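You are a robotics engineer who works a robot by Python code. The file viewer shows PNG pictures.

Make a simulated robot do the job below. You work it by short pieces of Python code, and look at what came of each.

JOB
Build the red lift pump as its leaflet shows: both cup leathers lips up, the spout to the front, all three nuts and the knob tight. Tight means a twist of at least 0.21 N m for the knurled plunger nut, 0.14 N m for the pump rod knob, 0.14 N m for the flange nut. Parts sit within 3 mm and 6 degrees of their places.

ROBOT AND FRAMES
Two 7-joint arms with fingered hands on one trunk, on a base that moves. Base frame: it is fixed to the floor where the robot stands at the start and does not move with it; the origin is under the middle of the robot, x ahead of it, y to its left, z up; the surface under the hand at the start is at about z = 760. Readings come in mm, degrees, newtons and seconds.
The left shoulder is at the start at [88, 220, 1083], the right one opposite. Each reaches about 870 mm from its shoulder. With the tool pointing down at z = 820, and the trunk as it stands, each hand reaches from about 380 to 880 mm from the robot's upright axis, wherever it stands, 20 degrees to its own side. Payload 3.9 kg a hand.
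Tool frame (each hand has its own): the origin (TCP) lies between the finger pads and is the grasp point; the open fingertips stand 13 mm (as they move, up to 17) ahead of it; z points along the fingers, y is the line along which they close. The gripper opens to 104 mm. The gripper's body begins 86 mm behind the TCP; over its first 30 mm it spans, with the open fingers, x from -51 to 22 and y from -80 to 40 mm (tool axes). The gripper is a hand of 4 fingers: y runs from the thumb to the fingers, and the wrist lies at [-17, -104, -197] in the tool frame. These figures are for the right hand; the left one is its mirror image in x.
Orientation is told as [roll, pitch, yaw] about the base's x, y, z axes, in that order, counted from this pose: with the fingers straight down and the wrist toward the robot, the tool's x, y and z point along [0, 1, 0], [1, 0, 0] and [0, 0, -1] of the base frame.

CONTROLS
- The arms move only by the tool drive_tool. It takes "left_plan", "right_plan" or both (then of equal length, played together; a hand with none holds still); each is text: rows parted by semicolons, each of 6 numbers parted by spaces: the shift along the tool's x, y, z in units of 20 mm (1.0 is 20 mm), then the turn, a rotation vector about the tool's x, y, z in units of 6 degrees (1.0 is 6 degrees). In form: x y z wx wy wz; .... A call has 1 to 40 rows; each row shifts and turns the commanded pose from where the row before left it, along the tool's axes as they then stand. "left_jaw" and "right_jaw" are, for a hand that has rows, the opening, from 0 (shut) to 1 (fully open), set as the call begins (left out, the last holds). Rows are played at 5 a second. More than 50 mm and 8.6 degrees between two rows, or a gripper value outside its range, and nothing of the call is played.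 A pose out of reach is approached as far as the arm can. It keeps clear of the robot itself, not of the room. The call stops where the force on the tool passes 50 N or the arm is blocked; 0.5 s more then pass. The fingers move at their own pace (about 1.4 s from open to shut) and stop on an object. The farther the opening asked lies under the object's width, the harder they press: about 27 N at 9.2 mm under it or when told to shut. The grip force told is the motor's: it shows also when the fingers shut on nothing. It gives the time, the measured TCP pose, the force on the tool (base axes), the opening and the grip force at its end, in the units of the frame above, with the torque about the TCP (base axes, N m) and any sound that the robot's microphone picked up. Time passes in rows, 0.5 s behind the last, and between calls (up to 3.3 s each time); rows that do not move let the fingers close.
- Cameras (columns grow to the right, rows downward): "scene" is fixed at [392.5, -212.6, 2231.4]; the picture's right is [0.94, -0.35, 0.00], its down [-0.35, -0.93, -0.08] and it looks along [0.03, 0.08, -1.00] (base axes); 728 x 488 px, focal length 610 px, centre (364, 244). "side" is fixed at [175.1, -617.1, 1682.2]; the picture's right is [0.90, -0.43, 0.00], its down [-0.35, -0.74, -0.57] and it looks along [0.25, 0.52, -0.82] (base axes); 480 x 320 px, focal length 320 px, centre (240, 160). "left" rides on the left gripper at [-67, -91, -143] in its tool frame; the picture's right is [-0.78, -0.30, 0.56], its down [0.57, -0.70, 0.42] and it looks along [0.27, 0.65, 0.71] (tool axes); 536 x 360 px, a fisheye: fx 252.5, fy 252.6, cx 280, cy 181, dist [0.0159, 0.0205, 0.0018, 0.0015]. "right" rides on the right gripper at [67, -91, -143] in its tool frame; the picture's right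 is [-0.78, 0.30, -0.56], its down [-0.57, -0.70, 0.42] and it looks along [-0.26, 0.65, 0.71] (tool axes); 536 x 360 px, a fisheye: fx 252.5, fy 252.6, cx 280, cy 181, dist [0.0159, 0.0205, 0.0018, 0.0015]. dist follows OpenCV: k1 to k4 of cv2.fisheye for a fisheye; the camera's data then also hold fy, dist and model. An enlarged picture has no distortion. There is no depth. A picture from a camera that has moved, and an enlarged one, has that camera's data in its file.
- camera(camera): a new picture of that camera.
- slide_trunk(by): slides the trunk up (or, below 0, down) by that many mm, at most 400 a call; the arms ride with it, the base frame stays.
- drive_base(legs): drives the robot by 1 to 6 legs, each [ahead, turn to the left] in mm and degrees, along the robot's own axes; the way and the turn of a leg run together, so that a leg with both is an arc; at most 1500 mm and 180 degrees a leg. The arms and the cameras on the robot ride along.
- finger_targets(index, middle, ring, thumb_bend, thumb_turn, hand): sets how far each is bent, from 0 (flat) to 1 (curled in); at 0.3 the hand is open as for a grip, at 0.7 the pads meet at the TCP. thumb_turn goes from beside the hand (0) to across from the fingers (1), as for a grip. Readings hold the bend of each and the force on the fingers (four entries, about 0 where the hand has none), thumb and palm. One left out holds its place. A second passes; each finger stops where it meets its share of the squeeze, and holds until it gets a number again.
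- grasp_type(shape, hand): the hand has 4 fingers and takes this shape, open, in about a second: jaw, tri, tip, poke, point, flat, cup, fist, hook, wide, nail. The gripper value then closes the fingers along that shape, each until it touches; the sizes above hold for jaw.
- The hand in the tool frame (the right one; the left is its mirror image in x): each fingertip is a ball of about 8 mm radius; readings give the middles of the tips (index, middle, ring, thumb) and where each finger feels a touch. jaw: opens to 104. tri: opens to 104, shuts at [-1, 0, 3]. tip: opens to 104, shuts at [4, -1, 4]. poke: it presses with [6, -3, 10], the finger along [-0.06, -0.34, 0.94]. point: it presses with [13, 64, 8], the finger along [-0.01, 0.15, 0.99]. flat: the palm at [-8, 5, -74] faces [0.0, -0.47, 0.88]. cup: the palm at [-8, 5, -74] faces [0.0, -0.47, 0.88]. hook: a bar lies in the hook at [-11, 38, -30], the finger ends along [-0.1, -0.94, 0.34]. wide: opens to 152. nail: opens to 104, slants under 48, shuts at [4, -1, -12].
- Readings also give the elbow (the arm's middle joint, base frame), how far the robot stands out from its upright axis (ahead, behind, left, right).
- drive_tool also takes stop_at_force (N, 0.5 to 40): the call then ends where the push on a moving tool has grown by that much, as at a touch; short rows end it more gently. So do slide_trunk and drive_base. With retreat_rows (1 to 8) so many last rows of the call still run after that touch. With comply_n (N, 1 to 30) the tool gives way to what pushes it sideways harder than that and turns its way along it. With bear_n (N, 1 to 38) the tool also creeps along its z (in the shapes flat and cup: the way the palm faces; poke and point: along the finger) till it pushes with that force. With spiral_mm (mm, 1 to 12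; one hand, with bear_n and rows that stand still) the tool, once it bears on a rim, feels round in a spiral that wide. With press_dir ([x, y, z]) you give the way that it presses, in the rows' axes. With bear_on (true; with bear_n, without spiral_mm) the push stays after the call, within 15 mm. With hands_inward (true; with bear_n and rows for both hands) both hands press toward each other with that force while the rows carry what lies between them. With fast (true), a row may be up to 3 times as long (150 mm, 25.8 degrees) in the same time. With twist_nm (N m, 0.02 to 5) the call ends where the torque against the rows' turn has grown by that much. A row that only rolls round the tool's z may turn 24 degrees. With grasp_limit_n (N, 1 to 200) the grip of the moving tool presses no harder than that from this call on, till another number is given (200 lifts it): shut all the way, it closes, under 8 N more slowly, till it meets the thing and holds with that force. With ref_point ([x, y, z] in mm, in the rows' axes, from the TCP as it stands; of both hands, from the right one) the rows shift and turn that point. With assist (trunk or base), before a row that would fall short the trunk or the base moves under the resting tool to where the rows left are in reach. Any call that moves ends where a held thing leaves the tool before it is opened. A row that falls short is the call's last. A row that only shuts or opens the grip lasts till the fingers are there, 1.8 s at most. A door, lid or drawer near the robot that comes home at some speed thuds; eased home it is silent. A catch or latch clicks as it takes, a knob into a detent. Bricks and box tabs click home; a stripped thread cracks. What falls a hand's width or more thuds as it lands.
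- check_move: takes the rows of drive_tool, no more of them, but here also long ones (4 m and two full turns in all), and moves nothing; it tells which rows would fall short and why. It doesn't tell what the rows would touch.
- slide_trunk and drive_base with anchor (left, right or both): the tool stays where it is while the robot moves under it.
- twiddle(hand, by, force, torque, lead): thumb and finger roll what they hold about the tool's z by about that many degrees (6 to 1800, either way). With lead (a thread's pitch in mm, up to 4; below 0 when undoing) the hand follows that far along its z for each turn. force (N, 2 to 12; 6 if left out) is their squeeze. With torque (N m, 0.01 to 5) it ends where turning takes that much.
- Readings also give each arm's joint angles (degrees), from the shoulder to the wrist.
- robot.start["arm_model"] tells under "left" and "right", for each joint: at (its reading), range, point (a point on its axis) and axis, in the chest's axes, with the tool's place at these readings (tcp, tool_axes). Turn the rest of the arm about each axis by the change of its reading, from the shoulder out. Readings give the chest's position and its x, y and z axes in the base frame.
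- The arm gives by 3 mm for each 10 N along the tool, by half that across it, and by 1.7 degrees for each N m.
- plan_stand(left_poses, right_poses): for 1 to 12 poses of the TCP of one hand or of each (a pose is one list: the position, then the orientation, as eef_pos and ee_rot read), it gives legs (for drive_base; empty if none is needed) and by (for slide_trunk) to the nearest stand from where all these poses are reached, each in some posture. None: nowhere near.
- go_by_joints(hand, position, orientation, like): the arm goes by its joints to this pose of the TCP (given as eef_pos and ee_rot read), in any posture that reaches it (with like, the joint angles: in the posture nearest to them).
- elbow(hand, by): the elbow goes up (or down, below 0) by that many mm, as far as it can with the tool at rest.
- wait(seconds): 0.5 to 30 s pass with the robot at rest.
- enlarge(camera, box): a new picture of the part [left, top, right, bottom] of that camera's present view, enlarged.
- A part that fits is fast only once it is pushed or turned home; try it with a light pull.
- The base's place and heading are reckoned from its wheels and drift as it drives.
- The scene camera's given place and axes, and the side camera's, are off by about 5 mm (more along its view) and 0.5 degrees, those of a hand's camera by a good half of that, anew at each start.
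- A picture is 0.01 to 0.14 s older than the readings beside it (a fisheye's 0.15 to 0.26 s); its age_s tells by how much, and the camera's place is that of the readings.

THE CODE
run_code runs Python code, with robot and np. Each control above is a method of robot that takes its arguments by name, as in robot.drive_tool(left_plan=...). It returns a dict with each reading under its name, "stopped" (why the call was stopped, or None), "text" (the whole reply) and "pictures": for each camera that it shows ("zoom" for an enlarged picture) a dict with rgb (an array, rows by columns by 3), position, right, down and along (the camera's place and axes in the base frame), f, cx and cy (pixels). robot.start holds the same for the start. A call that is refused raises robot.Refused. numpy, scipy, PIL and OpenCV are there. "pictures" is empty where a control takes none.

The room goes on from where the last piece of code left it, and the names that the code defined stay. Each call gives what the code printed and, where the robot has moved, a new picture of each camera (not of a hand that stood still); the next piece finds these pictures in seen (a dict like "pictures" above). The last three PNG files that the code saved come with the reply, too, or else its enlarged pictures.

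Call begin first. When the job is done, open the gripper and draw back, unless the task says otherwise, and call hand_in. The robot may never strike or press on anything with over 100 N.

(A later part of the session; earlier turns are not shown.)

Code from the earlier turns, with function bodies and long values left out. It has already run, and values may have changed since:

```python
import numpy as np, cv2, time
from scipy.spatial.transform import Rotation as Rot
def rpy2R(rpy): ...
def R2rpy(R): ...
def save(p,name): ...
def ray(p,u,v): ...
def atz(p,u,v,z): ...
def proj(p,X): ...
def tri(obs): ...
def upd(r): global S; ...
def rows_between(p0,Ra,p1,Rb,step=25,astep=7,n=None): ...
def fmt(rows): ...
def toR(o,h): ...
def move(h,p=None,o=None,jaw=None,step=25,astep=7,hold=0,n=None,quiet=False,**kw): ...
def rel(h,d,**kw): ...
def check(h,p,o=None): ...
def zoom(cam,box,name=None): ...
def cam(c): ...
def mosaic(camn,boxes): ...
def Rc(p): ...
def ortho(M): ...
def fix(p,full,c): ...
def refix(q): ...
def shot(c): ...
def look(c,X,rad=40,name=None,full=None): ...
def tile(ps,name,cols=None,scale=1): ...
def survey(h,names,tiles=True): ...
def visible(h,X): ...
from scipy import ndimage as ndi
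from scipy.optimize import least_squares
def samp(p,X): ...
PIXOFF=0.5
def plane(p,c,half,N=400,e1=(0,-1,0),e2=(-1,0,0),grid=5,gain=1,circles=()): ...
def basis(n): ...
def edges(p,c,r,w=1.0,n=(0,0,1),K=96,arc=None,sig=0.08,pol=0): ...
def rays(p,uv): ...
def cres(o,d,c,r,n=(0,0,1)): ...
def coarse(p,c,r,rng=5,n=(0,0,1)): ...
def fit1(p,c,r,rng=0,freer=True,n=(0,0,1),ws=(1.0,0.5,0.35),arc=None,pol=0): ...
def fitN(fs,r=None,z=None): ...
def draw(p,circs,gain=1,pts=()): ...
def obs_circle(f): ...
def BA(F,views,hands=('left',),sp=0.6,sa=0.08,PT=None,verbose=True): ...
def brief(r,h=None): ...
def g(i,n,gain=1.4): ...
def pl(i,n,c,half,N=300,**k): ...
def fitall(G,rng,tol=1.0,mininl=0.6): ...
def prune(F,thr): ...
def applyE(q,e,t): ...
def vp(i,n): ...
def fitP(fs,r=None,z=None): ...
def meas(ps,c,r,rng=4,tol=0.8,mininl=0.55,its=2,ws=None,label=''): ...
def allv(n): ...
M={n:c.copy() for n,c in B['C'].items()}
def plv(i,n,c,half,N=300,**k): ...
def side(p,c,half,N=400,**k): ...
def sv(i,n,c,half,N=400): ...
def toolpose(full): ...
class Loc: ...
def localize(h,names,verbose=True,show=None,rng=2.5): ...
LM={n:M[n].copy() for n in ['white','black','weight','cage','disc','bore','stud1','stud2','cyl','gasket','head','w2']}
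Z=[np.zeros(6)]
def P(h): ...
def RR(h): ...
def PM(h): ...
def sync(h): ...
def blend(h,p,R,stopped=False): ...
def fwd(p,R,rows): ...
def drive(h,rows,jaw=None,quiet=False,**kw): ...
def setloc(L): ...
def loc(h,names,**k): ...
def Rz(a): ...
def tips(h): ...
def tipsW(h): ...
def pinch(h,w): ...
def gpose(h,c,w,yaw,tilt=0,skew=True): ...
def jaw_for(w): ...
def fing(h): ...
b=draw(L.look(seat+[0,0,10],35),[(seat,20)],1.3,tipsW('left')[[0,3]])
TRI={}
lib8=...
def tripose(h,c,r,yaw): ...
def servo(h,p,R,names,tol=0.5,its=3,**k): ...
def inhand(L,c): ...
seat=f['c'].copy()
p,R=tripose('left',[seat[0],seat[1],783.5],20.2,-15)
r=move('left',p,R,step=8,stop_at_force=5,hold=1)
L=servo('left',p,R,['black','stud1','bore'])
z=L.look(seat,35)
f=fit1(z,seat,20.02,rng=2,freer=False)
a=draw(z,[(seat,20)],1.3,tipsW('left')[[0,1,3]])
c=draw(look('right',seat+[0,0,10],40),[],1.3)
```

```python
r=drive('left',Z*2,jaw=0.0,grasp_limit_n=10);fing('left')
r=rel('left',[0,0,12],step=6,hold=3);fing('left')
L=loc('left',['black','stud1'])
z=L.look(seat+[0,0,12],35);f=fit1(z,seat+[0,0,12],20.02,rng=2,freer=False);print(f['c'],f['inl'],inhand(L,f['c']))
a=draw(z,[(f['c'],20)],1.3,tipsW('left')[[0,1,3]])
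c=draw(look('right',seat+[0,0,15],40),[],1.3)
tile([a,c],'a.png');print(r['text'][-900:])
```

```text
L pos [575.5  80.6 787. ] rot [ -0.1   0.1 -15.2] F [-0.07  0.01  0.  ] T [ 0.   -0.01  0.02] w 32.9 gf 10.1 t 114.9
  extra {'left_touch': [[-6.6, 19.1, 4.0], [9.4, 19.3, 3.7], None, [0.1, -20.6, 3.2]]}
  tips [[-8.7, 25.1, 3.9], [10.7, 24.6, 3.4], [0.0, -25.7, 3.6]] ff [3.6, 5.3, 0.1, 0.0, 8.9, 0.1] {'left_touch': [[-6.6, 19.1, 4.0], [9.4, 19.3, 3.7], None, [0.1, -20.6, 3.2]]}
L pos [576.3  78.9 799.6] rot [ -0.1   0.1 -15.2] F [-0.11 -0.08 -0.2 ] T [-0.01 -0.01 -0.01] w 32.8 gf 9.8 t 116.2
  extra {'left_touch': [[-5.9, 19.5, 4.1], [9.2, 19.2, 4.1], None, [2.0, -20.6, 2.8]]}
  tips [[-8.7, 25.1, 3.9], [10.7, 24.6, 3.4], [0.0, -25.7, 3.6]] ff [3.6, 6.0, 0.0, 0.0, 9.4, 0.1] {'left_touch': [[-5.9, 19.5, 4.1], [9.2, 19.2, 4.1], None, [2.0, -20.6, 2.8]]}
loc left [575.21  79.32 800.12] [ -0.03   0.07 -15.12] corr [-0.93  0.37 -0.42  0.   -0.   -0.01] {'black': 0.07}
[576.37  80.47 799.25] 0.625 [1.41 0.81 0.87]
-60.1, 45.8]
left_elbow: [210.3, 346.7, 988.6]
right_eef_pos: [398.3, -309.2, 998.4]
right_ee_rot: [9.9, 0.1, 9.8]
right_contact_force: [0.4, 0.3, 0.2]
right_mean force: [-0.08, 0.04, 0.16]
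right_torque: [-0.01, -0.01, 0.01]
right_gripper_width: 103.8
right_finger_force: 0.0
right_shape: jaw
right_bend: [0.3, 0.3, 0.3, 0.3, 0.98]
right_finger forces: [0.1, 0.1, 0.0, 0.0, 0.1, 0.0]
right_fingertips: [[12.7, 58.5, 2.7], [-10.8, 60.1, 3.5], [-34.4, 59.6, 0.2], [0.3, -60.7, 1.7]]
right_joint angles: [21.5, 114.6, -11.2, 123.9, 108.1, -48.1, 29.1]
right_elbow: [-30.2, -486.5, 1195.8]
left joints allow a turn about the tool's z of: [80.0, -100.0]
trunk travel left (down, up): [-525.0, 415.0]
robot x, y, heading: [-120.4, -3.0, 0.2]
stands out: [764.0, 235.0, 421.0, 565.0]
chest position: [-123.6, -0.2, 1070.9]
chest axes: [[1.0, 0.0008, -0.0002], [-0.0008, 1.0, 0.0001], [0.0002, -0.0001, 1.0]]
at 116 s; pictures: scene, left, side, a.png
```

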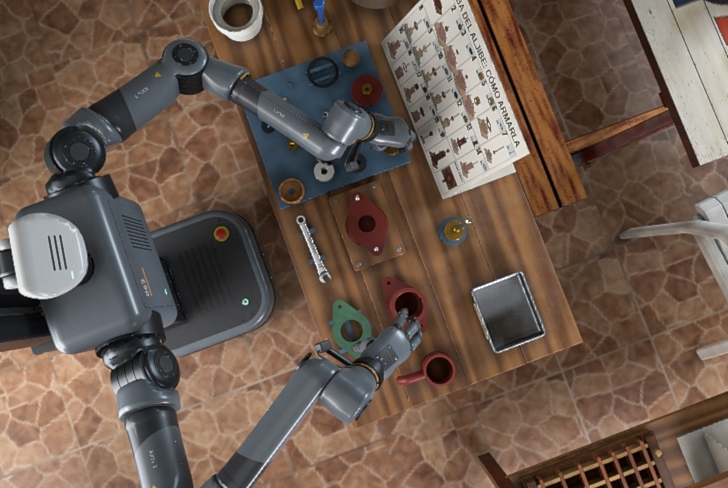

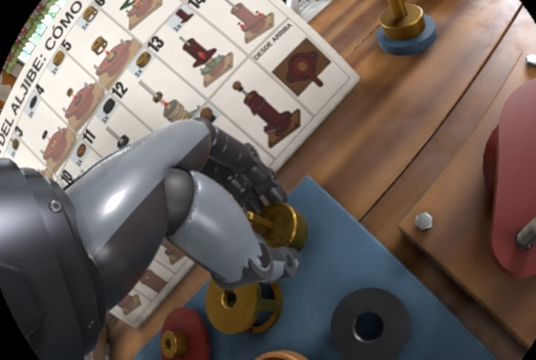

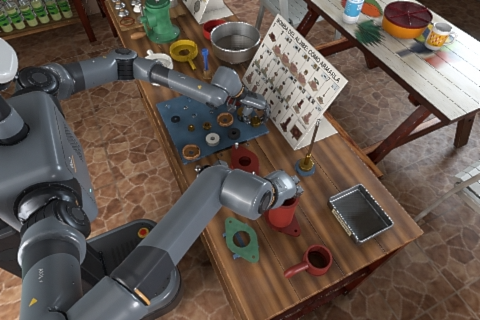

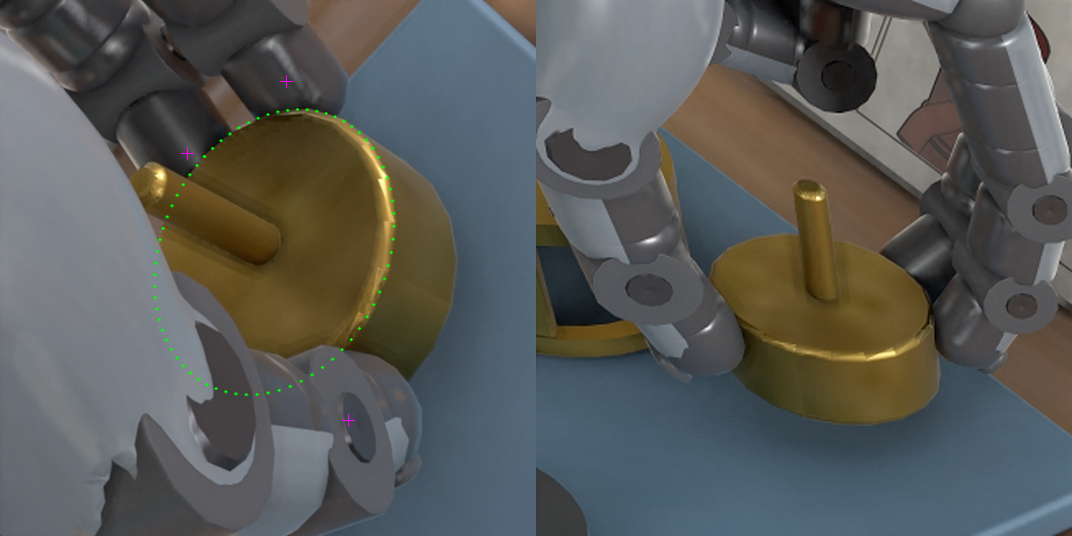

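```python
lib9=r'''
def stereo(Ls,c,r,rng=2.5,rad=None,mininl=0.3,n=(0,0,1),gain=1.3,ws=(0.7,0.4,0.3)):
    c=np.array(c,float);zs=[L.look(c,rad or max(r*1.3+6,16)) for L in Ls];fs=[]
    for z in zs:
        f=fit1(z,c,r,rng=rng,freer=False,n=n,ws=ws) if z is not None else None
        if f and f['inl']>mininl: fs.append(f)
    print('  singles',[(f['c'],round(float(f['inl']),2)) for f in fs])
    if len(fs)>=2: c,_,e=fitP(fs,r=r);print('  stereo',c,'rms %.2f'%e)
    elif fs: c=fs[0]['c']
    return c,[draw(z,[(c,r,n)],gain) for z in zs if z is not None]
def carry(h,p,R=None,zsafe=None,**k):
    p=np.array(p,float);p0=P(h);z=max(p0[2],p[2]) if zsafe is None else zsafe;R=toR(R,h)
    if z>p0[2]+1: move(h,[p0[0],p0[1],z],step=18,quiet=True,**k)
    move(h,[p[0],p[1],z],R,quiet=True,**k)
    return move(h,p,R,step=15,hold=1,**k)
'''
open('/workdir/lib9.py','w').write(lib9); exec(lib9)
AX=np.array([455.06,-74.0]);ZF=810.8
ih=np.array([1.4,0.8,0.7]);R=rpy2R([0,0,-20])
tgt=np.r_[AX,ZF+18.4+10]
carry('left',tgt-R@ih,R,zsafe=880)
LL=loc('left',['stud1','stud2','bore','cyl','gasket']);LR=loc('right',['stud1','stud2','bore','cyl','white'])
c,ims=stereo([LL,LR],LL.p+LL.R@ih,20.02);print(inhand(LL,c))
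tile(ims,'a.png')
```

```text
L pos [453.2 -75.1 839.1] rot [  0.2  -0.1 -20.2] F [-0.8 -0.7 -0.3] T [0.01 0.   0.02] w 32.9 gf 10.0 t 120.7
  extra {'left_touch': [[-5.5, 18.9, 3.7], [9.3, 20.2, 3.6], None, [1.4, -19.7, 3.8]]}
loc left [453.5  -74.38 839.05] [  0.16   0.01 -20.23] corr [-0.77  0.59  1.29  0.04  0.11 -0.05] {'stud1': 0.12, 'stud2': 0.06, 'bore': 0.21}
loc right [ 399.15 -310.33  998.11] [9.85 0.08 9.86] corr [ 0.03 -0.34  0.3   0.04  0.05 -0.04] {'stud2': 0.07, 'bore': 0.06, 'cyl': 0.07, 'white': 0.09}
  singles [(array([454.63, -73.38, 838.35]), 0.56), (array([454.1 , -72.95, 838.35]), 0.56)]
  stereo [453.75 -73.55 839.27] rms 0.14
[ 0.87 -0.05 -0.21]
at 121 s; pictures: scene, left, side, a.png
```

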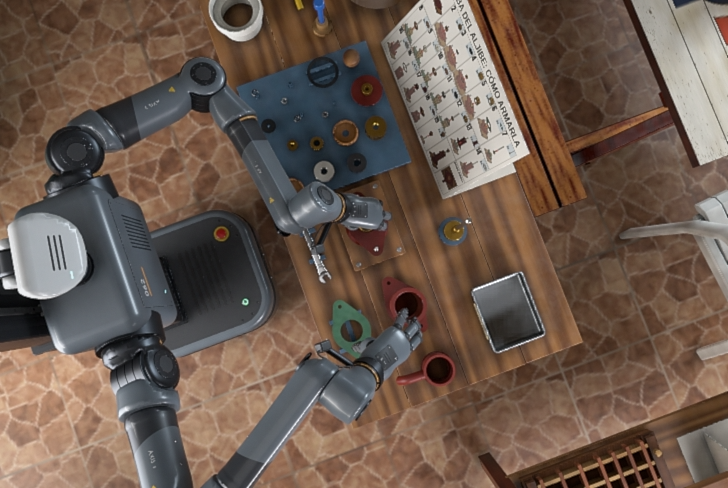

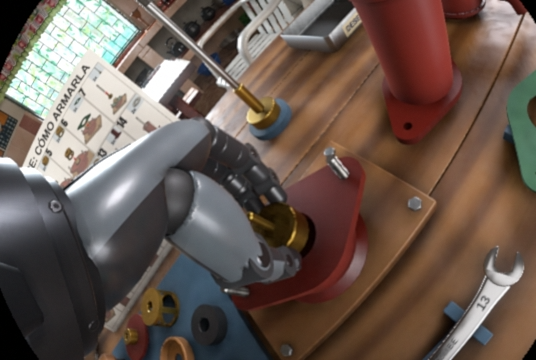

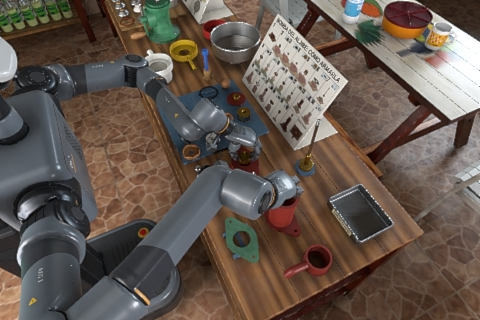

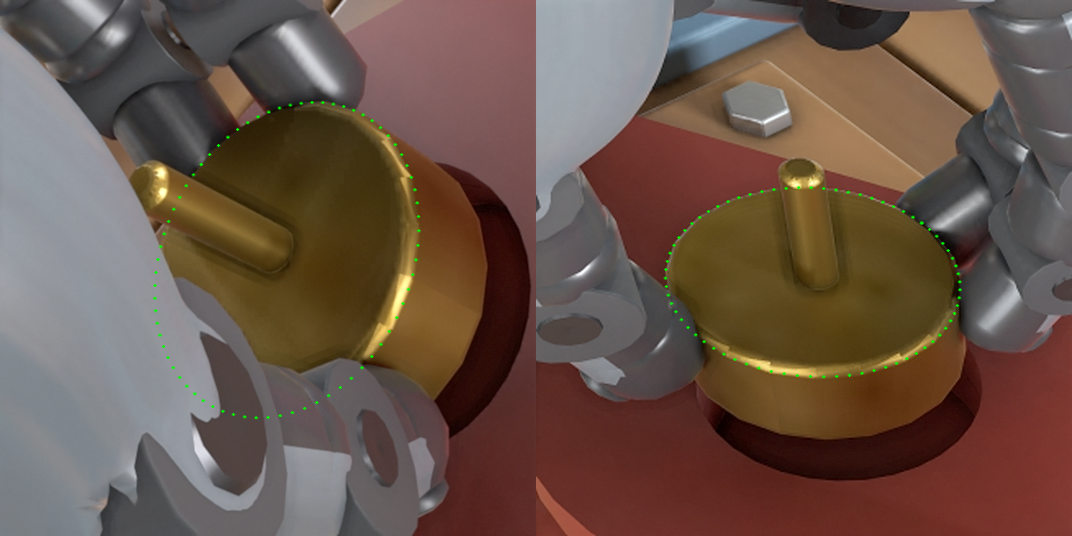

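```python
rel('left',[1.0,-0.5,-7],step=5,hold=2)
LL=loc('left',['stud1','stud2','cyl'])
c,ims=stereo([LL,LR],LL.p+LL.R@np.array([1.0,0.2,0.]),20.02);print(inhand(LL,c))
tile([draw(L.look(np.r_[AX,ZF+10],32),[(np.r_[AX,ZF],20.9),(np.r_[AX,c[2]-18.4],20.2),(np.r_[AX,c[2]+24],3)],1.3) for L in(LL,LR)],'a.png')
```

```text
L pos [454.  -75.5 832.1] rot [  0.2  -0.1 -20.2] F [-0.35 -0.03 -0.58] T [-0.04 -0.04  0.03] w 32.9 gf 10.0 t 121.5
  extra {'left_touch': [[-5.9, 19.0, 4.9], [9.5, 18.4, 4.2], None, [0.9, -19.9, 2.8]]}
loc left [454.86 -74.71 831.49] [  0.23  -0.12 -20.21] corr [ 0.29 -0.24 -0.98 -0.02 -0.    0.01] {'stud1': 0.05, 'stud2': 0.05}
  singles [(array([455.37, -73.8 , 831.49]), 0.6), (array([455.37, -73.55, 831.49]), 0.67)]
  stereo [455.13 -73.84 831.86] rms 0.12
[ 0.91 -0.05 -0.37]
at 122 s; pictures: scene, left, side, a.png
```

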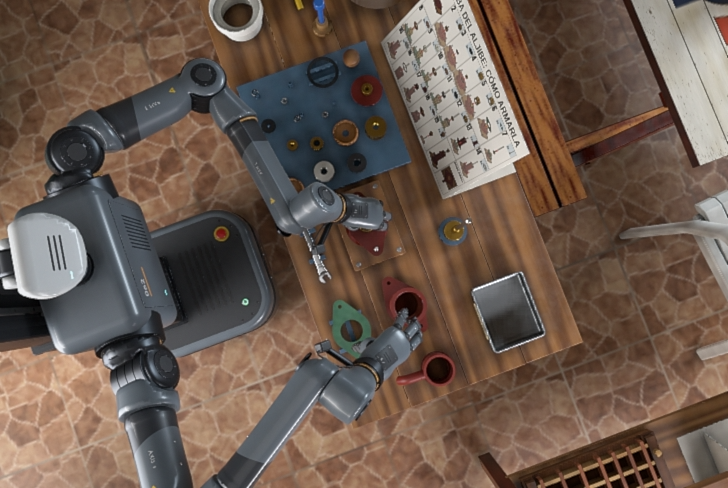

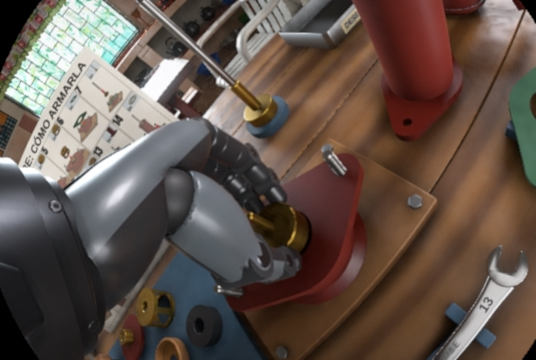

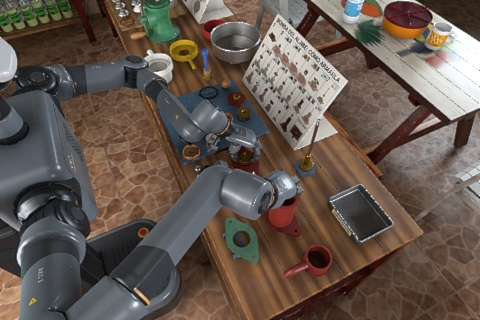

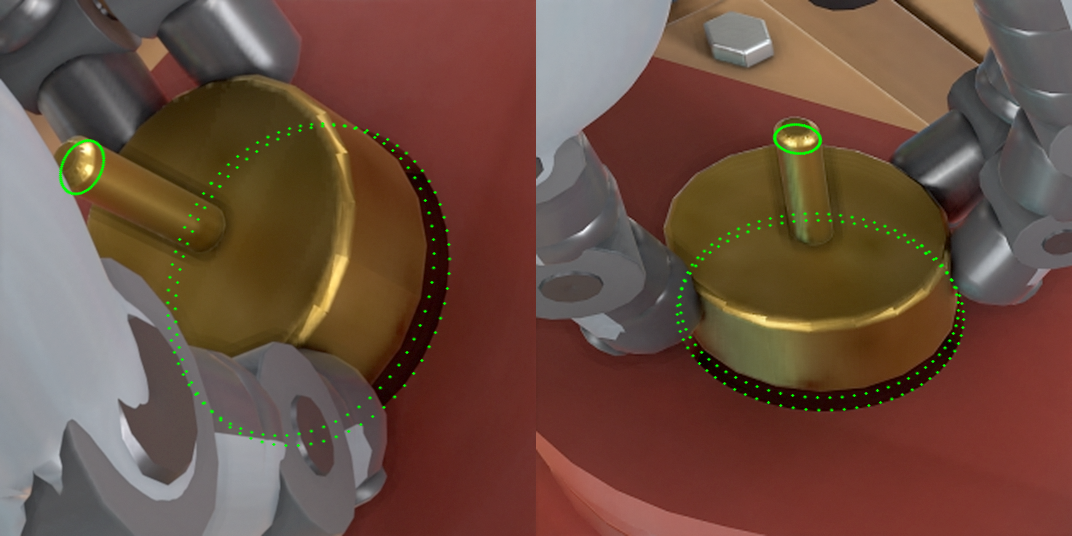

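```python
r=rel('left',[0,0,-11],step=1.5,stop_at_force=4);fing('left')
LL=loc('left',['stud1','stud2','cyl'])
c,ims=stereo([LL,LR],LL.p+LL.R@np.array([1.0,0.,0.]),20.02);print(inhand(LL,c))
tile(ims,'a.png')
```

```text
L pos [455.1 -75.1 825.6] rot [  0.2   0.  -20.2] F [0.2 0.7 1. ] T [ 0.03  0.04 -0.02] w 32.5 gf 10.6 t 123.7
  STOPPED: stopped in row 8 (left hand): the force on the tool changed by as much as was asked; the commanded pose now lies on the row's line, as far along as the tool got
  extra {'left_touch': [[-5.7, 19.0, 4.7], [9.2, 18.9, 4.2], None, [-0.1, -20.8, 3.8]], 'stopped in row 8 (left hand)': "the force on the tool changed by as much as was asked; the commanded pose now lies on the row's line, as far along as the tool got"}
  tips [[-8.7, 25.1, 3.9], [10.7, 24.6, 3.4], [-0.2, -26.2, 3.3]] ff [4.1, 5.7, 0.0, 0.0, 10.6, 0.0] {'left_touch': [[-5.7, 19.0, 4.7], [9.2, 18.9, 4.2], None, [-0.1, -20.8, 3.8]]}
loc left [455.2  -74.38 824.57] [  0.09   0.06 -20.26] corr [ 1.26  0.18 -0.12  0.02 -0.   -0.03] {'stud1': 0.05, 'stud2': 0.05}
  singles [(array([455.3 , -73.73, 824.58]), 0.57), (array([455.31, -73.52, 824.58]), 0.67)]
  stereo [455.13 -73.74 824.86] rms 0.12
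[ 0.58 -0.29 -0.29]
at 124 s; pictures: scene, left, side, a.png
```

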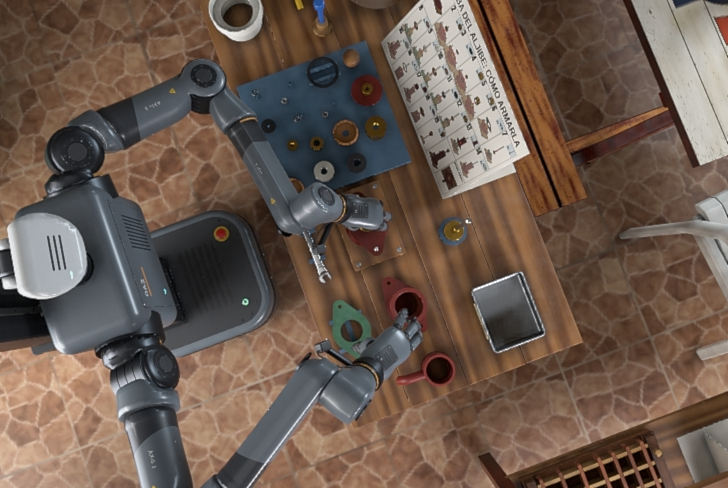

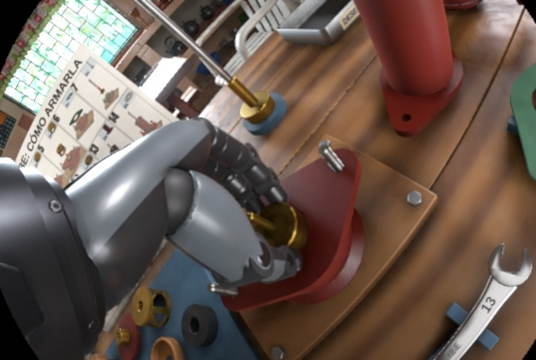

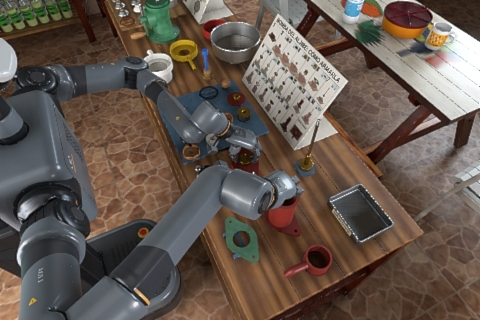

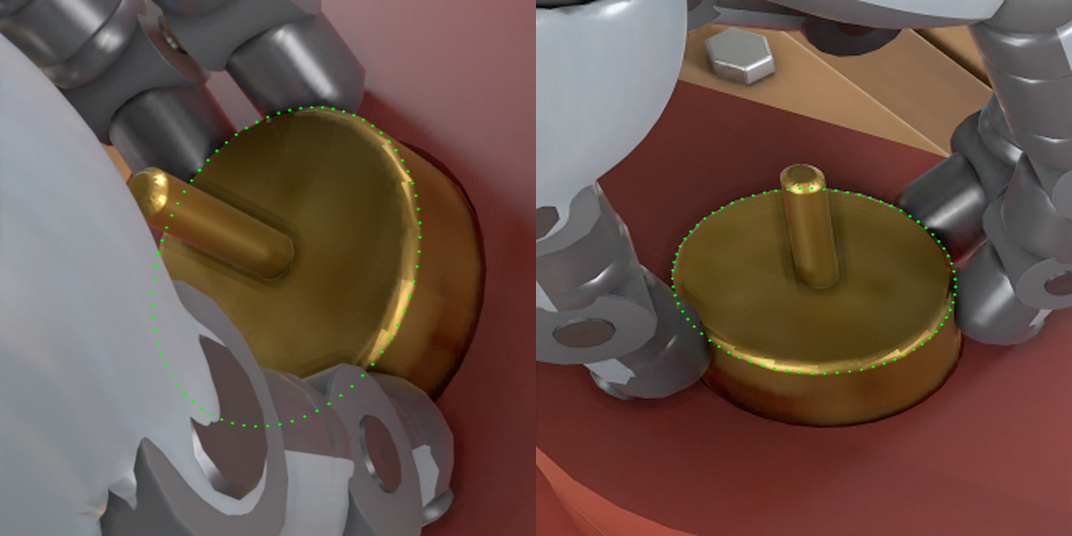

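```python
rel('left',[0,0,0.7],quiet=True)
r=drive('left',Z*2,jaw=0.52)
r=rel('left',[0,0,45],step=10,hold=1)
LL=loc('left',['stud1','stud2','cyl'])
c,ims=stereo([LL,LR],np.r_[AX,ZF+1],20.02)
tile(ims,'a.png')
```

```text
L pos [455.5 -73.8 825.7] rot [  0.2  -0.1 -20.2] F [-0.08  0.   -0.08] T [ 0.01  0.01 -0.02] w 53.8 gf 0.0 t 125.7
L pos [456.1 -73.9 870. ] rot [  0.2  -0.1 -20.2] F [0.1 0.  0.2] T [-0.01  0.    0.  ] w 53.8 gf 0.1 t 127.1
loc left [456.14 -71.7  871.5 ] [  0.28  -0.08 -20.16] corr [-0.26  1.49  0.55  0.01  0.    0.  ] {'stud1': 0.11}
  singles [(array([456.8 , -71.59, 811.8 ]), 0.7), (array([453.84, -74.92, 811.8 ]), 0.68)]
  stereo [456.58 -71.84 807.55] rms 1.53
at 127 s; pictures: scene, left, side, a.png
```

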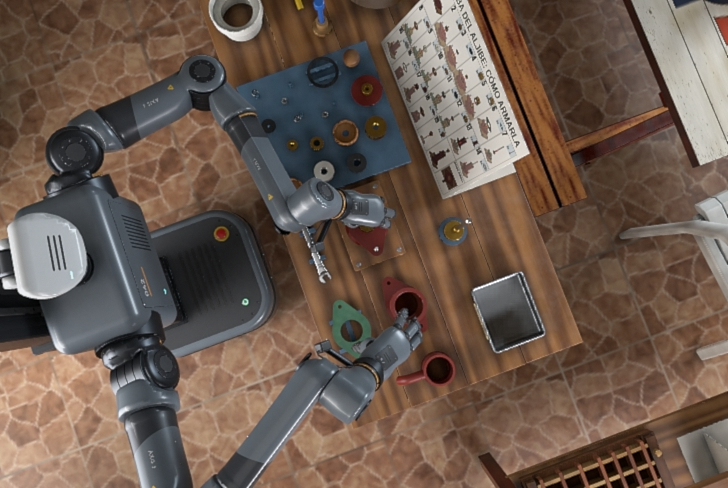

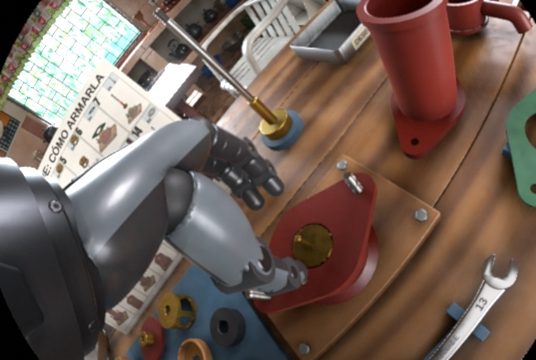

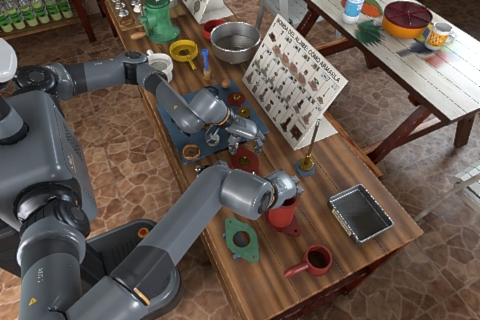

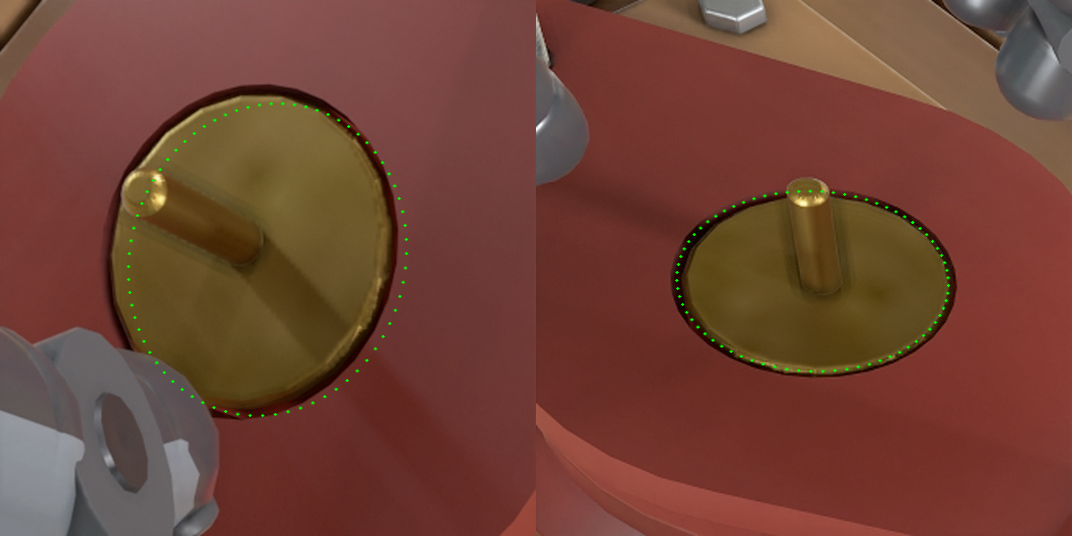

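```python
lib10=r'''
import itertools
def radial(r,th):
    if isinstance(r,tuple): return r[0]/np.cos((th-np.radians(r[1])+np.pi/6)%(np.pi/3)-np.pi/6)
    return r+0*th
def r0(r): return r[0] if isinstance(r,tuple) else r
def edges(p,c,r,w=1.0,n=(0,0,1),K=96,arc=None,sig=0.08,pol=0):
    a,b,n=basis(n);th=np.arange(K)/K*2*np.pi
    if arc is not None: th=np.radians(np.linspace(arc[0],arc[1],K))
    ds=0.04;s=np.arange(-w-4*sig,w+4*sig+1e-6,ds);rr=radial(r,th)
    D=np.cos(th)[:,None]*a+np.sin(th)[:,None]*b
    X=np.array(c,float)+(rr[:,None]+s[None,:])[...,None]*D[:,None,:]
    I=np.sqrt(np.maximum(samp(p,X),0));G=ndi.gaussian_filter1d(I,sig/ds,axis=1,order=1,mode='nearest')
    g=np.linalg.norm(G,axis=2)/ds
    if pol: g=g*(np.sign(G.sum(2))==pol)
    ok=~np.isnan(g).any(1);g=np.nan_to_num(g);m=int(4*sig/ds);g[:,:m]=0;g[:,len(s)-m:]=0
    i=g.argmax(1);st=g[np.arange(K),i];ok&=(i>m)&(i<len(s)-m-1)&(st>MINST)
    E=np.array(c,float)+(rr+s[i])[:,None]*D
    if ok.sum()<2: return np.zeros((0,2)),st[ok],th[ok]
    return proj(p,E[ok]),st[ok],th[ok]
MINST=0.8
def cres(o,d,c,r,n=(0,0,1)):
    n=np.array(n,float);t=((c-o)@n)/(d@n);X=o+d*t[:,None]-c
    if isinstance(r,tuple):
        a,b,_=basis(n);return np.linalg.norm(X,axis=1)-radial(r,np.arctan2(X@b,X@a))
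    return np.linalg.norm(X,axis=1)-r
def coarse(p,c,r,rng=5,n=(0,0,1),pol=0,score=False):
    a,b,n=basis(n);res=0.15 if r0(r)>6 else 0.08;half=r0(r)*1.17+rng+1;N=int(2*half/res)|1;s=(np.arange(N)-N//2)*res;A,B=np.meshgrid(s,s)
    I=np.sqrt(np.maximum(samp(p,np.array(c,float)+A[...,None]*a+B[...,None]*b),0))
    gx=np.nan_to_num(ndi.gaussian_filter(I,(1.2,1.2,0),order=(0,1,0)));gy=np.nan_to_num(ndi.gaussian_filter(I,(1.2,1.2,0),order=(1,0,0)))
    m=int(rng/res);sc=np.zeros((2*m+1,2*m+1))
    for t in np.arange(72)/72*2*np.pi:
        rr=float(radial(r,np.array(t)));x=N//2+int(round(rr*np.cos(t)/res));y=N//2+int(round(rr*np.sin(t)/res))
        tn=t if not isinstance(r,tuple) else np.radians(r[1])+np.round((t-np.radians(r[1]))/(np.pi/3))*np.pi/3
        sl=(slice(y-m,y+m+1),slice(x-m,x+m+1));gn=gx[sl]*np.cos(tn)+gy[sl]*np.sin(tn);gt=-gx[sl]*np.sin(tn)+gy[sl]*np.cos(tn)
        v=np.maximum(np.linalg.norm(gn,axis=2)-np.linalg.norm(gt,axis=2),0)
        if pol: v=v*(np.sign(gn.sum(2))==pol)
        sc+=np.sqrt(np.minimum(v,0.6))
    y,x=np.unravel_index(sc.argmax(),sc.shape);cc=np.array(c,float)+(x-m)*res*a+(y-m)*res*b
    return (cc,sc.max()) if score else cc
def fit1(p,c,r,rng=0,freer=True,n=(0,0,1),ws=(1.0,0.5,0.35),arc=None,pol=0):
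    c=np.array(c,float);a,b,n=basis(n);hexa=isinstance(r,tuple)
    if rng: c=coarse(p,c,r,rng,n,pol)
    def rn(x): return r if not freer else((r[0]+x[2],r[1]+x[3]) if hexa else r+x[2])
    for w in ws:
        uv,st,th=edges(p,c,r,w,n,arc=arc,pol=pol)
        if len(uv)<8: return None
        o,d=rays(p,uv);wt=np.sqrt(np.minimum(st/np.median(st),1.2))
        s=least_squares(lambda x:np.r_[wt*cres(o,d,c+x[0]*a+x[1]*b,rn(x),n),x*1e-3],np.zeros(4),loss='cauchy',f_scale=0.1);c=c+s.x[0]*a+s.x[1]*b;r=rn(s.x)
    e=cres(o,d,c,r,n);inl=abs(e)<0.15
    return dict(c=c,r=r,uv=uv[inl],inl=inl.sum()/96,st=float(np.median(st)),p=p)
def lmr(c): return (c[3],c[4]) if len(c)>4 else c[3]
POL={'bore':1}
def localize(h,names,verbose=True,rng=2.8):
    full=shot(h);t,R=toolpose(full);fs=[];pics={}
    for n in names:
        if n not in LM: continue
        c=LM[n];u,v=proj(full,c[:3])
        if not(0<=u<536 and 0<=v<360): continue
        z=look(h,c[:3],max(c[3]*1.25+5,16),full=full)
        if z is None: continue
        pics[n]=z
        f=fit1(z,c[:3],lmr(c),rng=rng,freer=False,ws=(0.4,0.3),pol=POL.get(n,0))
        if f and f['inl']>0.4: f['n']=n;fs.append(f)
    def solve(fs):
        O=[(rays(f['p'],f['uv'][::3]),LM[f['n']]) for f in fs]
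        def parts(e):
            E=Rot.from_rotvec(np.radians(e[3:])).as_matrix()
            return [cres(t+e[:3]+E@(o-t),d@E.T,c[:3],lmr(c)) for (o,d),c in O]
        s=least_squares(lambda e:np.concatenate([x/0.3 for x in parts(e)]+[e[:3]/0.9,e[3:]/0.09]),np.zeros(6))
        es=[float(np.sqrt(np.mean(x**2))) for x in parts(s.x)]
        return s.x,es,float(np.sum(s.fun[-6:]**2))+sum(max(x-0.09,0)**2*400 for x in es)
    best=(0,np.zeros(6),[],[])
    for k in range(len(fs),0,-1):
        if best[0]>=sum(sorted([14*f['inl'] for f in fs])[::-1][:k]): break
        for sub in itertools.combinations(fs,k):
            e,es,cost=solve(sub);sc=sum(14*f['inl'] for f in sub)-cost*0.6
            if max(es)<0.22 and sc>best[0]: best=(sc,e,es,sub)
    _,e,es,fs=best
    L=Loc();L.e=e;L.t0=t;L.full=full;L.h=h;L.p=t+e[:3];L.R=Rot.from_rotvec(np.radians(e[3:])).as_matrix()@R;L.n=[f['n'] for f in fs]
    L.pics={n:applyE(z,e,t) for n,z in pics.items()}
    def lk(X,rad):
        z=look(h,X,rad,full=full);return None if z is None else applyE(z,e,t)
    L.look=lk
    if verbose: print('loc',h,L.p,R2rpy(L.R),'corr',e[:3],{f['n']:(round(x,2),round(float(f['inl']),1)) for f,x in zip(fs,es)})
    return L
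def draw(p,circs,gain=1,pts=()):
    im=(255*(np.asarray(p['rgb'])/255.)**(1/gain)).astype(np.uint8).copy();th=np.linspace(0,2*np.pi,73)
    for cc in circs:
        c,r=cc[0],cc[1];a,b,n=basis(cc[2] if len(cc)>2 else (0,0,1))
        uv=proj(p,np.array(c,float)+radial(r,th)[:,None]*(np.cos(th)[:,None]*a+np.sin(th)[:,None]*b))-PIXOFF
        for q in uv[::(2 if r0(r)<7 else 1)]: cv2.circle(im,(int(q[0]*16),int(q[1]*16)),14,(0,255,0),-1,cv2.LINE_AA,4)
    for X in pts:
        q=proj(p,X)-PIXOFF;cv2.drawMarker(im,(int(round(q[0])),int(round(q[1]))),(255,0,255),cv2.MARKER_CROSS,12,1)
    return im
'''
open('/workdir/lib10.py','w').write(lib10); exec(lib10)
move('left',[440,40,900],[0,0,-20],hold=1)
LL=loc('left',['stud1','stud2','bore','cyl','white','black','gasket']);LR=loc('right',['stud1','stud2','bore','cyl','white','black','gasket'])
f=seen['left'];
BO={'bNL':(403,6),'bFL':(507,6),'bNR':(403,-154),'bFR':(507,-154)}
ims=[];BP={}
for L in(LL,LR):
    for n,xy in BO.items():
        z=L.look(np.r_[xy,780],20);BP[n,L.h]=z
        ims.append(plane(z,np.r_[xy,780],15,300,gain=1.3) if z is not None else np.zeros((300,300,3)))
tile(ims,'a.png',4)
```

```text
L pos [438.9  37.6 898.9] rot [ -0.3   0.2 -20.1] F [ 0.8  0.1 -0.8] T [0.   0.   0.02] w 53.8 gf 0.0 t 128.6
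loc left [438.64  37.66 898.05] [ -0.48   0.13 -20.19] corr [ 0.03  1.35 -1.52] {'stud1': (0.06, 1.0), 'stud2': (0.05, 1.0), 'bore': (0.07, 0.9), 'white': (0.07, 0.4), 'black': (0.07, 0.6)}
loc right [ 399.03 -309.8   998.81] [9.87 0.07 9.89] corr [-0.21  0.4   1.  ] {'stud1': (0.08, 0.9), 'stud2': (0.1, 0.9), 'bore': (0.05, 0.8), 'cyl': (0.16, 0.6), 'white': (0.08, 0.8), 'black': (0.07, 0.9), 'gasket': (0.19, 0.9)}
at 129 s; pictures: scene, left, side, a.png
```

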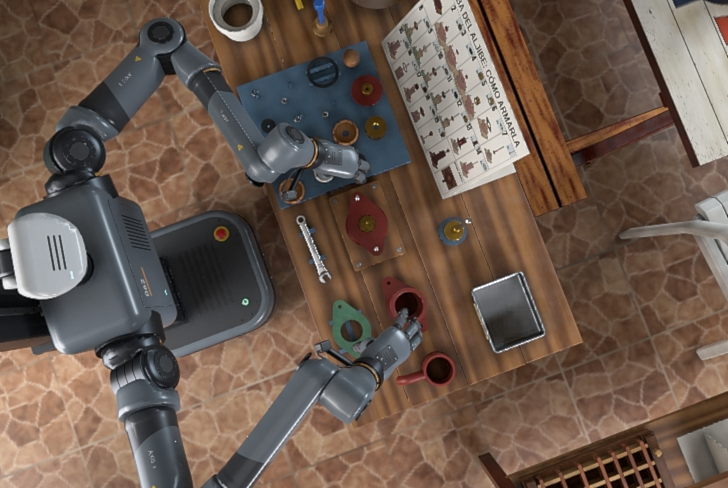

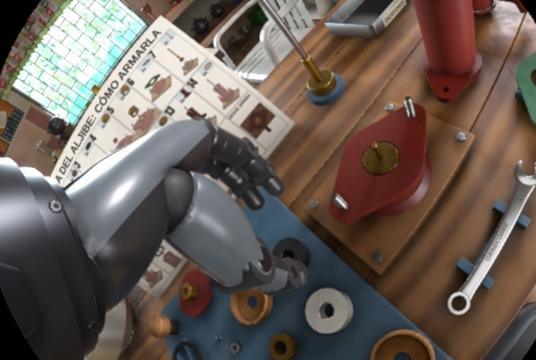

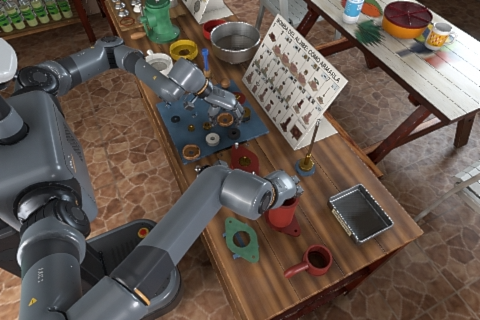

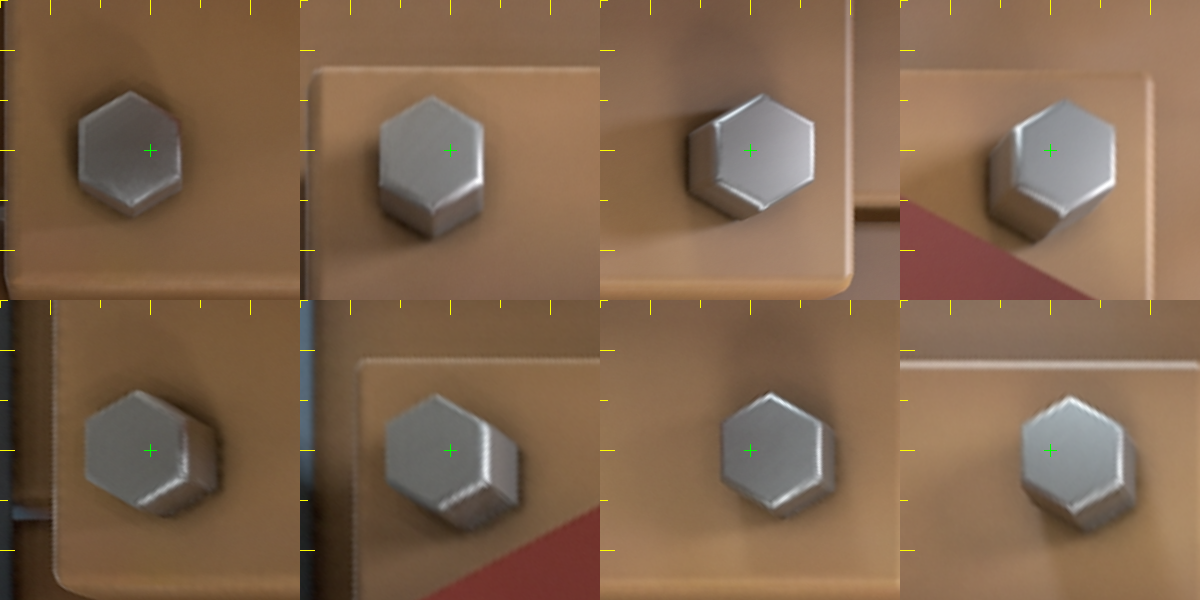

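```python
for n,xy in {'bNL':(403,7.9),'bFL':(507,7.9),'bNR':(403,-155.9),'bFR':(507,-155.9)}.items():
    fs=[fit1(BP[n,h],np.r_[xy,779.6],(4.9,30),rng=1,freer=False,ws=(0.4,0.3)) for h in('left','right')]
    c,_,e=fitP([dict(f,r=5) for f in fs],r=(4.9,30));print(n,c,e,[f['inl'] for f in fs]);LM[n]=np.r_[c,4.9,30]
BASE=['stud1','stud2','bore','bNL','bFL','bNR','bFR']
MAT=['white','black','weight','cage','disc','cup1','cup2','w2']
LM['ringin']=np.r_[485.39,315.23,780.24,31.04]
c,ims=stereo([LL,LR],np.r_[AX,ZF-0.3],20.0,rng=0.5);
# pin top
im2=[side(L.look(np.r_[AX,ZF+15],25),np.r_[AX,ZF+15],20) for L in(LL,LR)]
tile(ims,'a.png');tile(im2,'b.png')
disc=M['disc'][:3]
p,R=tripose('left',[disc[0],disc[1],779.6],18,0);print(check('left',p+[0,0,40],R))
```

```text
bNL [403.25   7.81 779.81] 0.08938749116917782 [np.float64(0.40625), np.float64(0.6041666666666666)]
bFL [507.52   8.13 779.28] 0.06371299652837112 [np.float64(0.6354166666666666), np.float64(0.8333333333333334)]
bNR [ 403.17 -155.97  779.15] 0.07873768359672174 [np.float64(0.6666666666666666), np.float64(0.6979166666666666)]
bFR [ 507.15 -156.08  779.17] 0.20058553397909346 [np.float64(0.59375), np.float64(0.5520833333333334)]
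  singles [(array([454.96, -73.31, 810.5 ]), 0.6), (array([454.44, -73.99, 810.5 ]), 0.57)]
  stereo [454.95 -73.59 809.92] rms 0.22
every row is in reach
left fingertips at the last pose, as now bent (base frame): [[349.0, 225.0, 820.0], [349.0, 246.0, 820.0], [307.0, 264.0, 878.0], [278.0, 234.0, 821.0]]
at 129 s; pictures: scene, side, a.png, b.png
```

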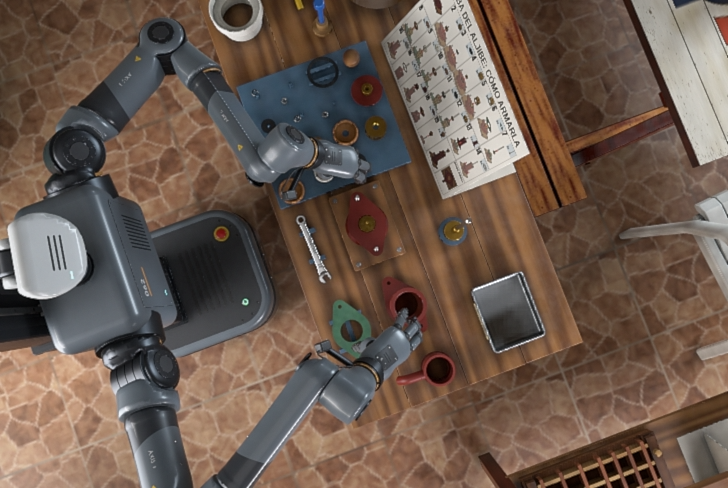

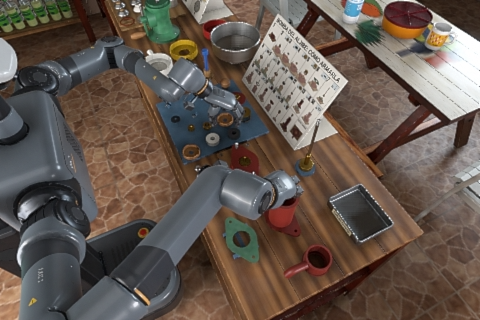

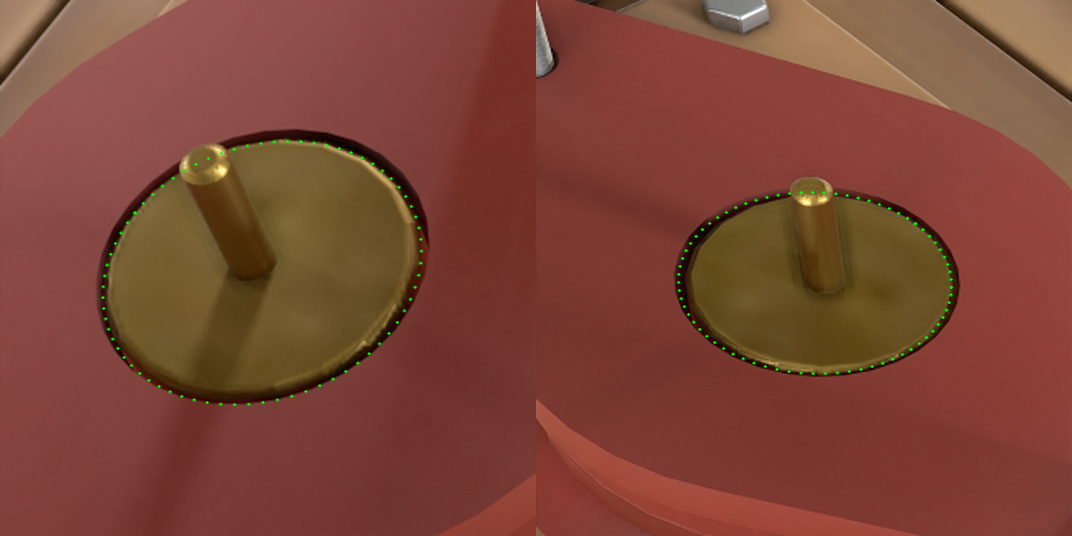

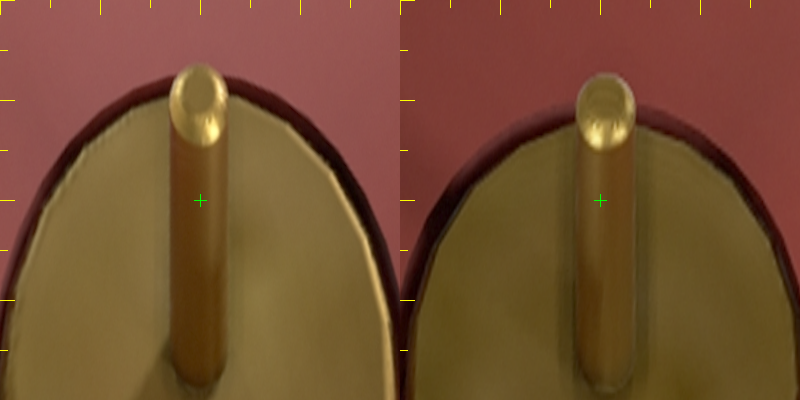

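```python
PIN=np.array([455.6,-74.2,836.8])
p,R=tripose('left',[disc[0],disc[1],779.1],18,-10)
carry('left',p+[0,0,25],R,zsafe=880,jaw=0.5)
L=servo('left',p+[0,0,25],R,['disc','weight','cup1','w2'],its=1)
r=move('left',p+[0,0,2],R,step=8,stop_at_force=4,hold=1)
L=servo('left',p+[0,0,1.5],R,['disc','weight','w2'])
r=move('left',p-[0,0,2],R,step=1,stop_at_force=2.5,hold=1)
L=loc('left',['disc','weight','w2']);print(inhand(L,disc))
tile([draw(L.look(disc,35),[(disc,18)],1.6,tipsW('left')[[0,1,3]])],'a.png')
```

```text
L pos [314.4 234.9 809.2] rot [ 0.4  0.  -9.9] F [ 0.3 -0.1  0.3] T [-0.02 -0.02  0.  ] w 52.6 gf 0.0 t 132.9
  servo err [-0.1   0.23 -0.9 ] ['disc', 'weight', 'cup1']
L pos [314.8 234.8 785.1] rot [-0.2  0.  -9.8] F [0.  0.2 0.5] T [-0.02  0.01  0.  ] w 52.6 gf 0.0 t 134.3
  servo err [ 0.04  0.03 -1.23] ['disc', 'weight', 'w2']
  servo err [0.33 0.15 0.31] ['disc', 'weight']
L pos [314.  235.3 782.8] rot [ -0.3   0.1 -10.4] F [0.8 0.6 0. ] T [ 0.02  0.04 -0.01] w 52.8 gf 0.2 t 136.0
  STOPPED: stopped in row 3 (left hand): the force on the tool changed by as much as was asked; the commanded pose now lies on the row's line, as far along as the tool got
  extra {'left_touch': [None, None, None, [-4.8, -39.5, 12.6]], 'stopped in row 3 (left hand)': "the force on the tool changed by as much as was asked; the commanded pose now lies on the row's line, as far along as the tool got"}
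loc left [314.35 235.01 783.09] [ -0.09   0.07 -10.27] corr [ 0.36 -0.12 -1.28] {'disc': (0.17, 0.4), 'weight': (0.11, 0.4)}
[0.79 1.27 2.58]
at 136 s; pictures: scene, left, side, a.png
```

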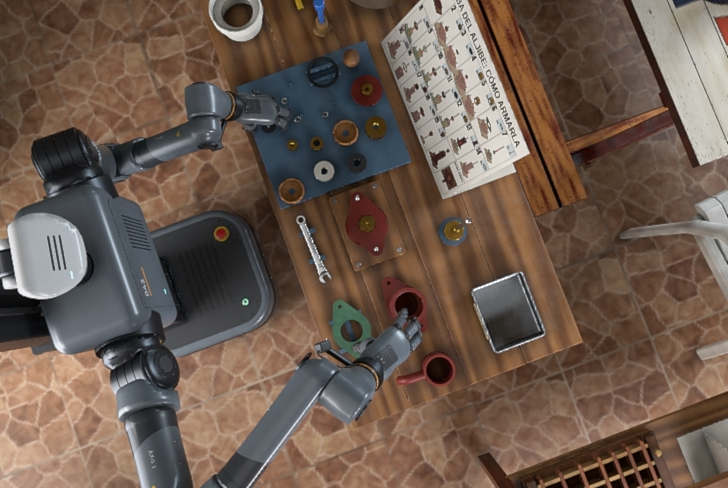

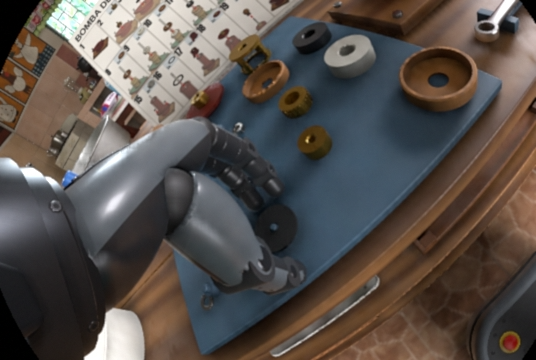

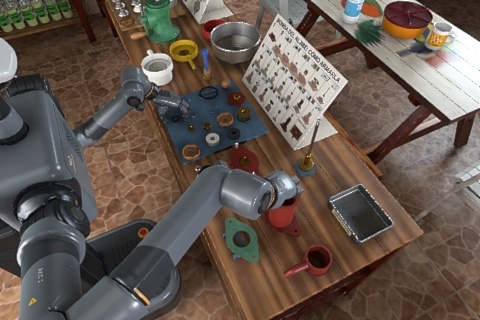

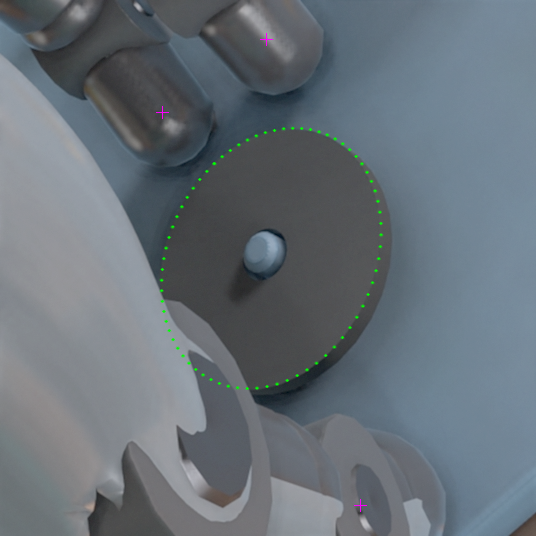

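```python
def brief(r,h=None):
    hs=[h] if h else ['left','right']
    for h in hs:
        if h+'_eef_pos' in r:
            print(h[0].upper(),'pos',np.array(r[h+'_eef_pos']),'rot',np.array(r[h+'_ee_rot']),'F',np.array(r.get(h+'_mean force',r[h+'_contact_force'])),'T',np.array(r[h+'_torque']),'w',r[h+'_gripper_width'],'gf',r[h+'_finger_force'],'t',r.get('clock'))
            if h+'_touch' in r: print('   touch',r[h+'_touch'],'ff',r[h+'_finger forces'][:5])
    if r.get('stopped'): print('  STOPPED:',r['stopped'][:110])
    known=set(robot.start.keys())
    ex={k:v for k,v in r.items() if k not in known and 'mean force' not in k and 'joints allow' not in k and '_touch' not in k and not k.startswith('stopped')}
    if ex: print('  extra',ex)
    for l in r['text'].strip().split('\n'):
        k=l.split(':')[0]
        if k not in r and not l.startswith('at '): print('  >',l)
rel('left',[0,0,0.3],quiet=True)
r=drive('left',Z*2,jaw=0.0,grasp_limit_n=5)
r=rel('left',[0,0,14],step=3,hold=2,stop_at_force=5)
L=loc('left',['weight','w2','cup1','white'])
c=L.p+L.R@np.array([0.8,1.0,2.6]);z=L.look(c,30);f=fit1(z,c,18,rng=2,freer=False);print(f['inl'],inhand(L,f['c']))
tile([draw(z,[(f['c'],18),(f['c'],3.4)],1.6,tipsW('left')[[0,1,3]])],'a.png')
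```

```text
L pos [313.1 234.4 782.8] rot [ -0.1   0.5 -10.4] F [0.59 0.03 0.71] T [ 0.01 -0.01 -0.02] w 29.7 gf 5.3 t 138.4
   touch [[-9.3, 17.0, 5.4], [8.0, 16.6, 4.5], None, [-1.0, -17.0, 2.7]] ff [3.1, 2.6, 0.1, 0.0, 4.3]
L pos [314.2 235.2 797. ] rot [ -0.1   0.5 -10.4] F [ 0.16  0.31 -0.3 ] T [-0.03  0.   -0.01] w 29.3 gf 5.2 t 140.0
   touch [[-6.9, 15.8, 4.3], [8.2, 16.3, 4.1], None, [-1.1, -17.5, 2.7]] ff [2.6, 2.6, 0.0, 0.0, 4.9]
loc left [314.56 234.78 796.24] [ -0.02   0.44 -10.29] corr [ 0.71 -0.21 -0.33] {'weight': (0.03, 1.0), 'cup1': (0.04, 1.0), 'white': (0.05, 1.0)}
0.3854166666666667 [ 0.65 -0.37  2.61]
at 140 s; pictures: scene, left, side, a.png
```

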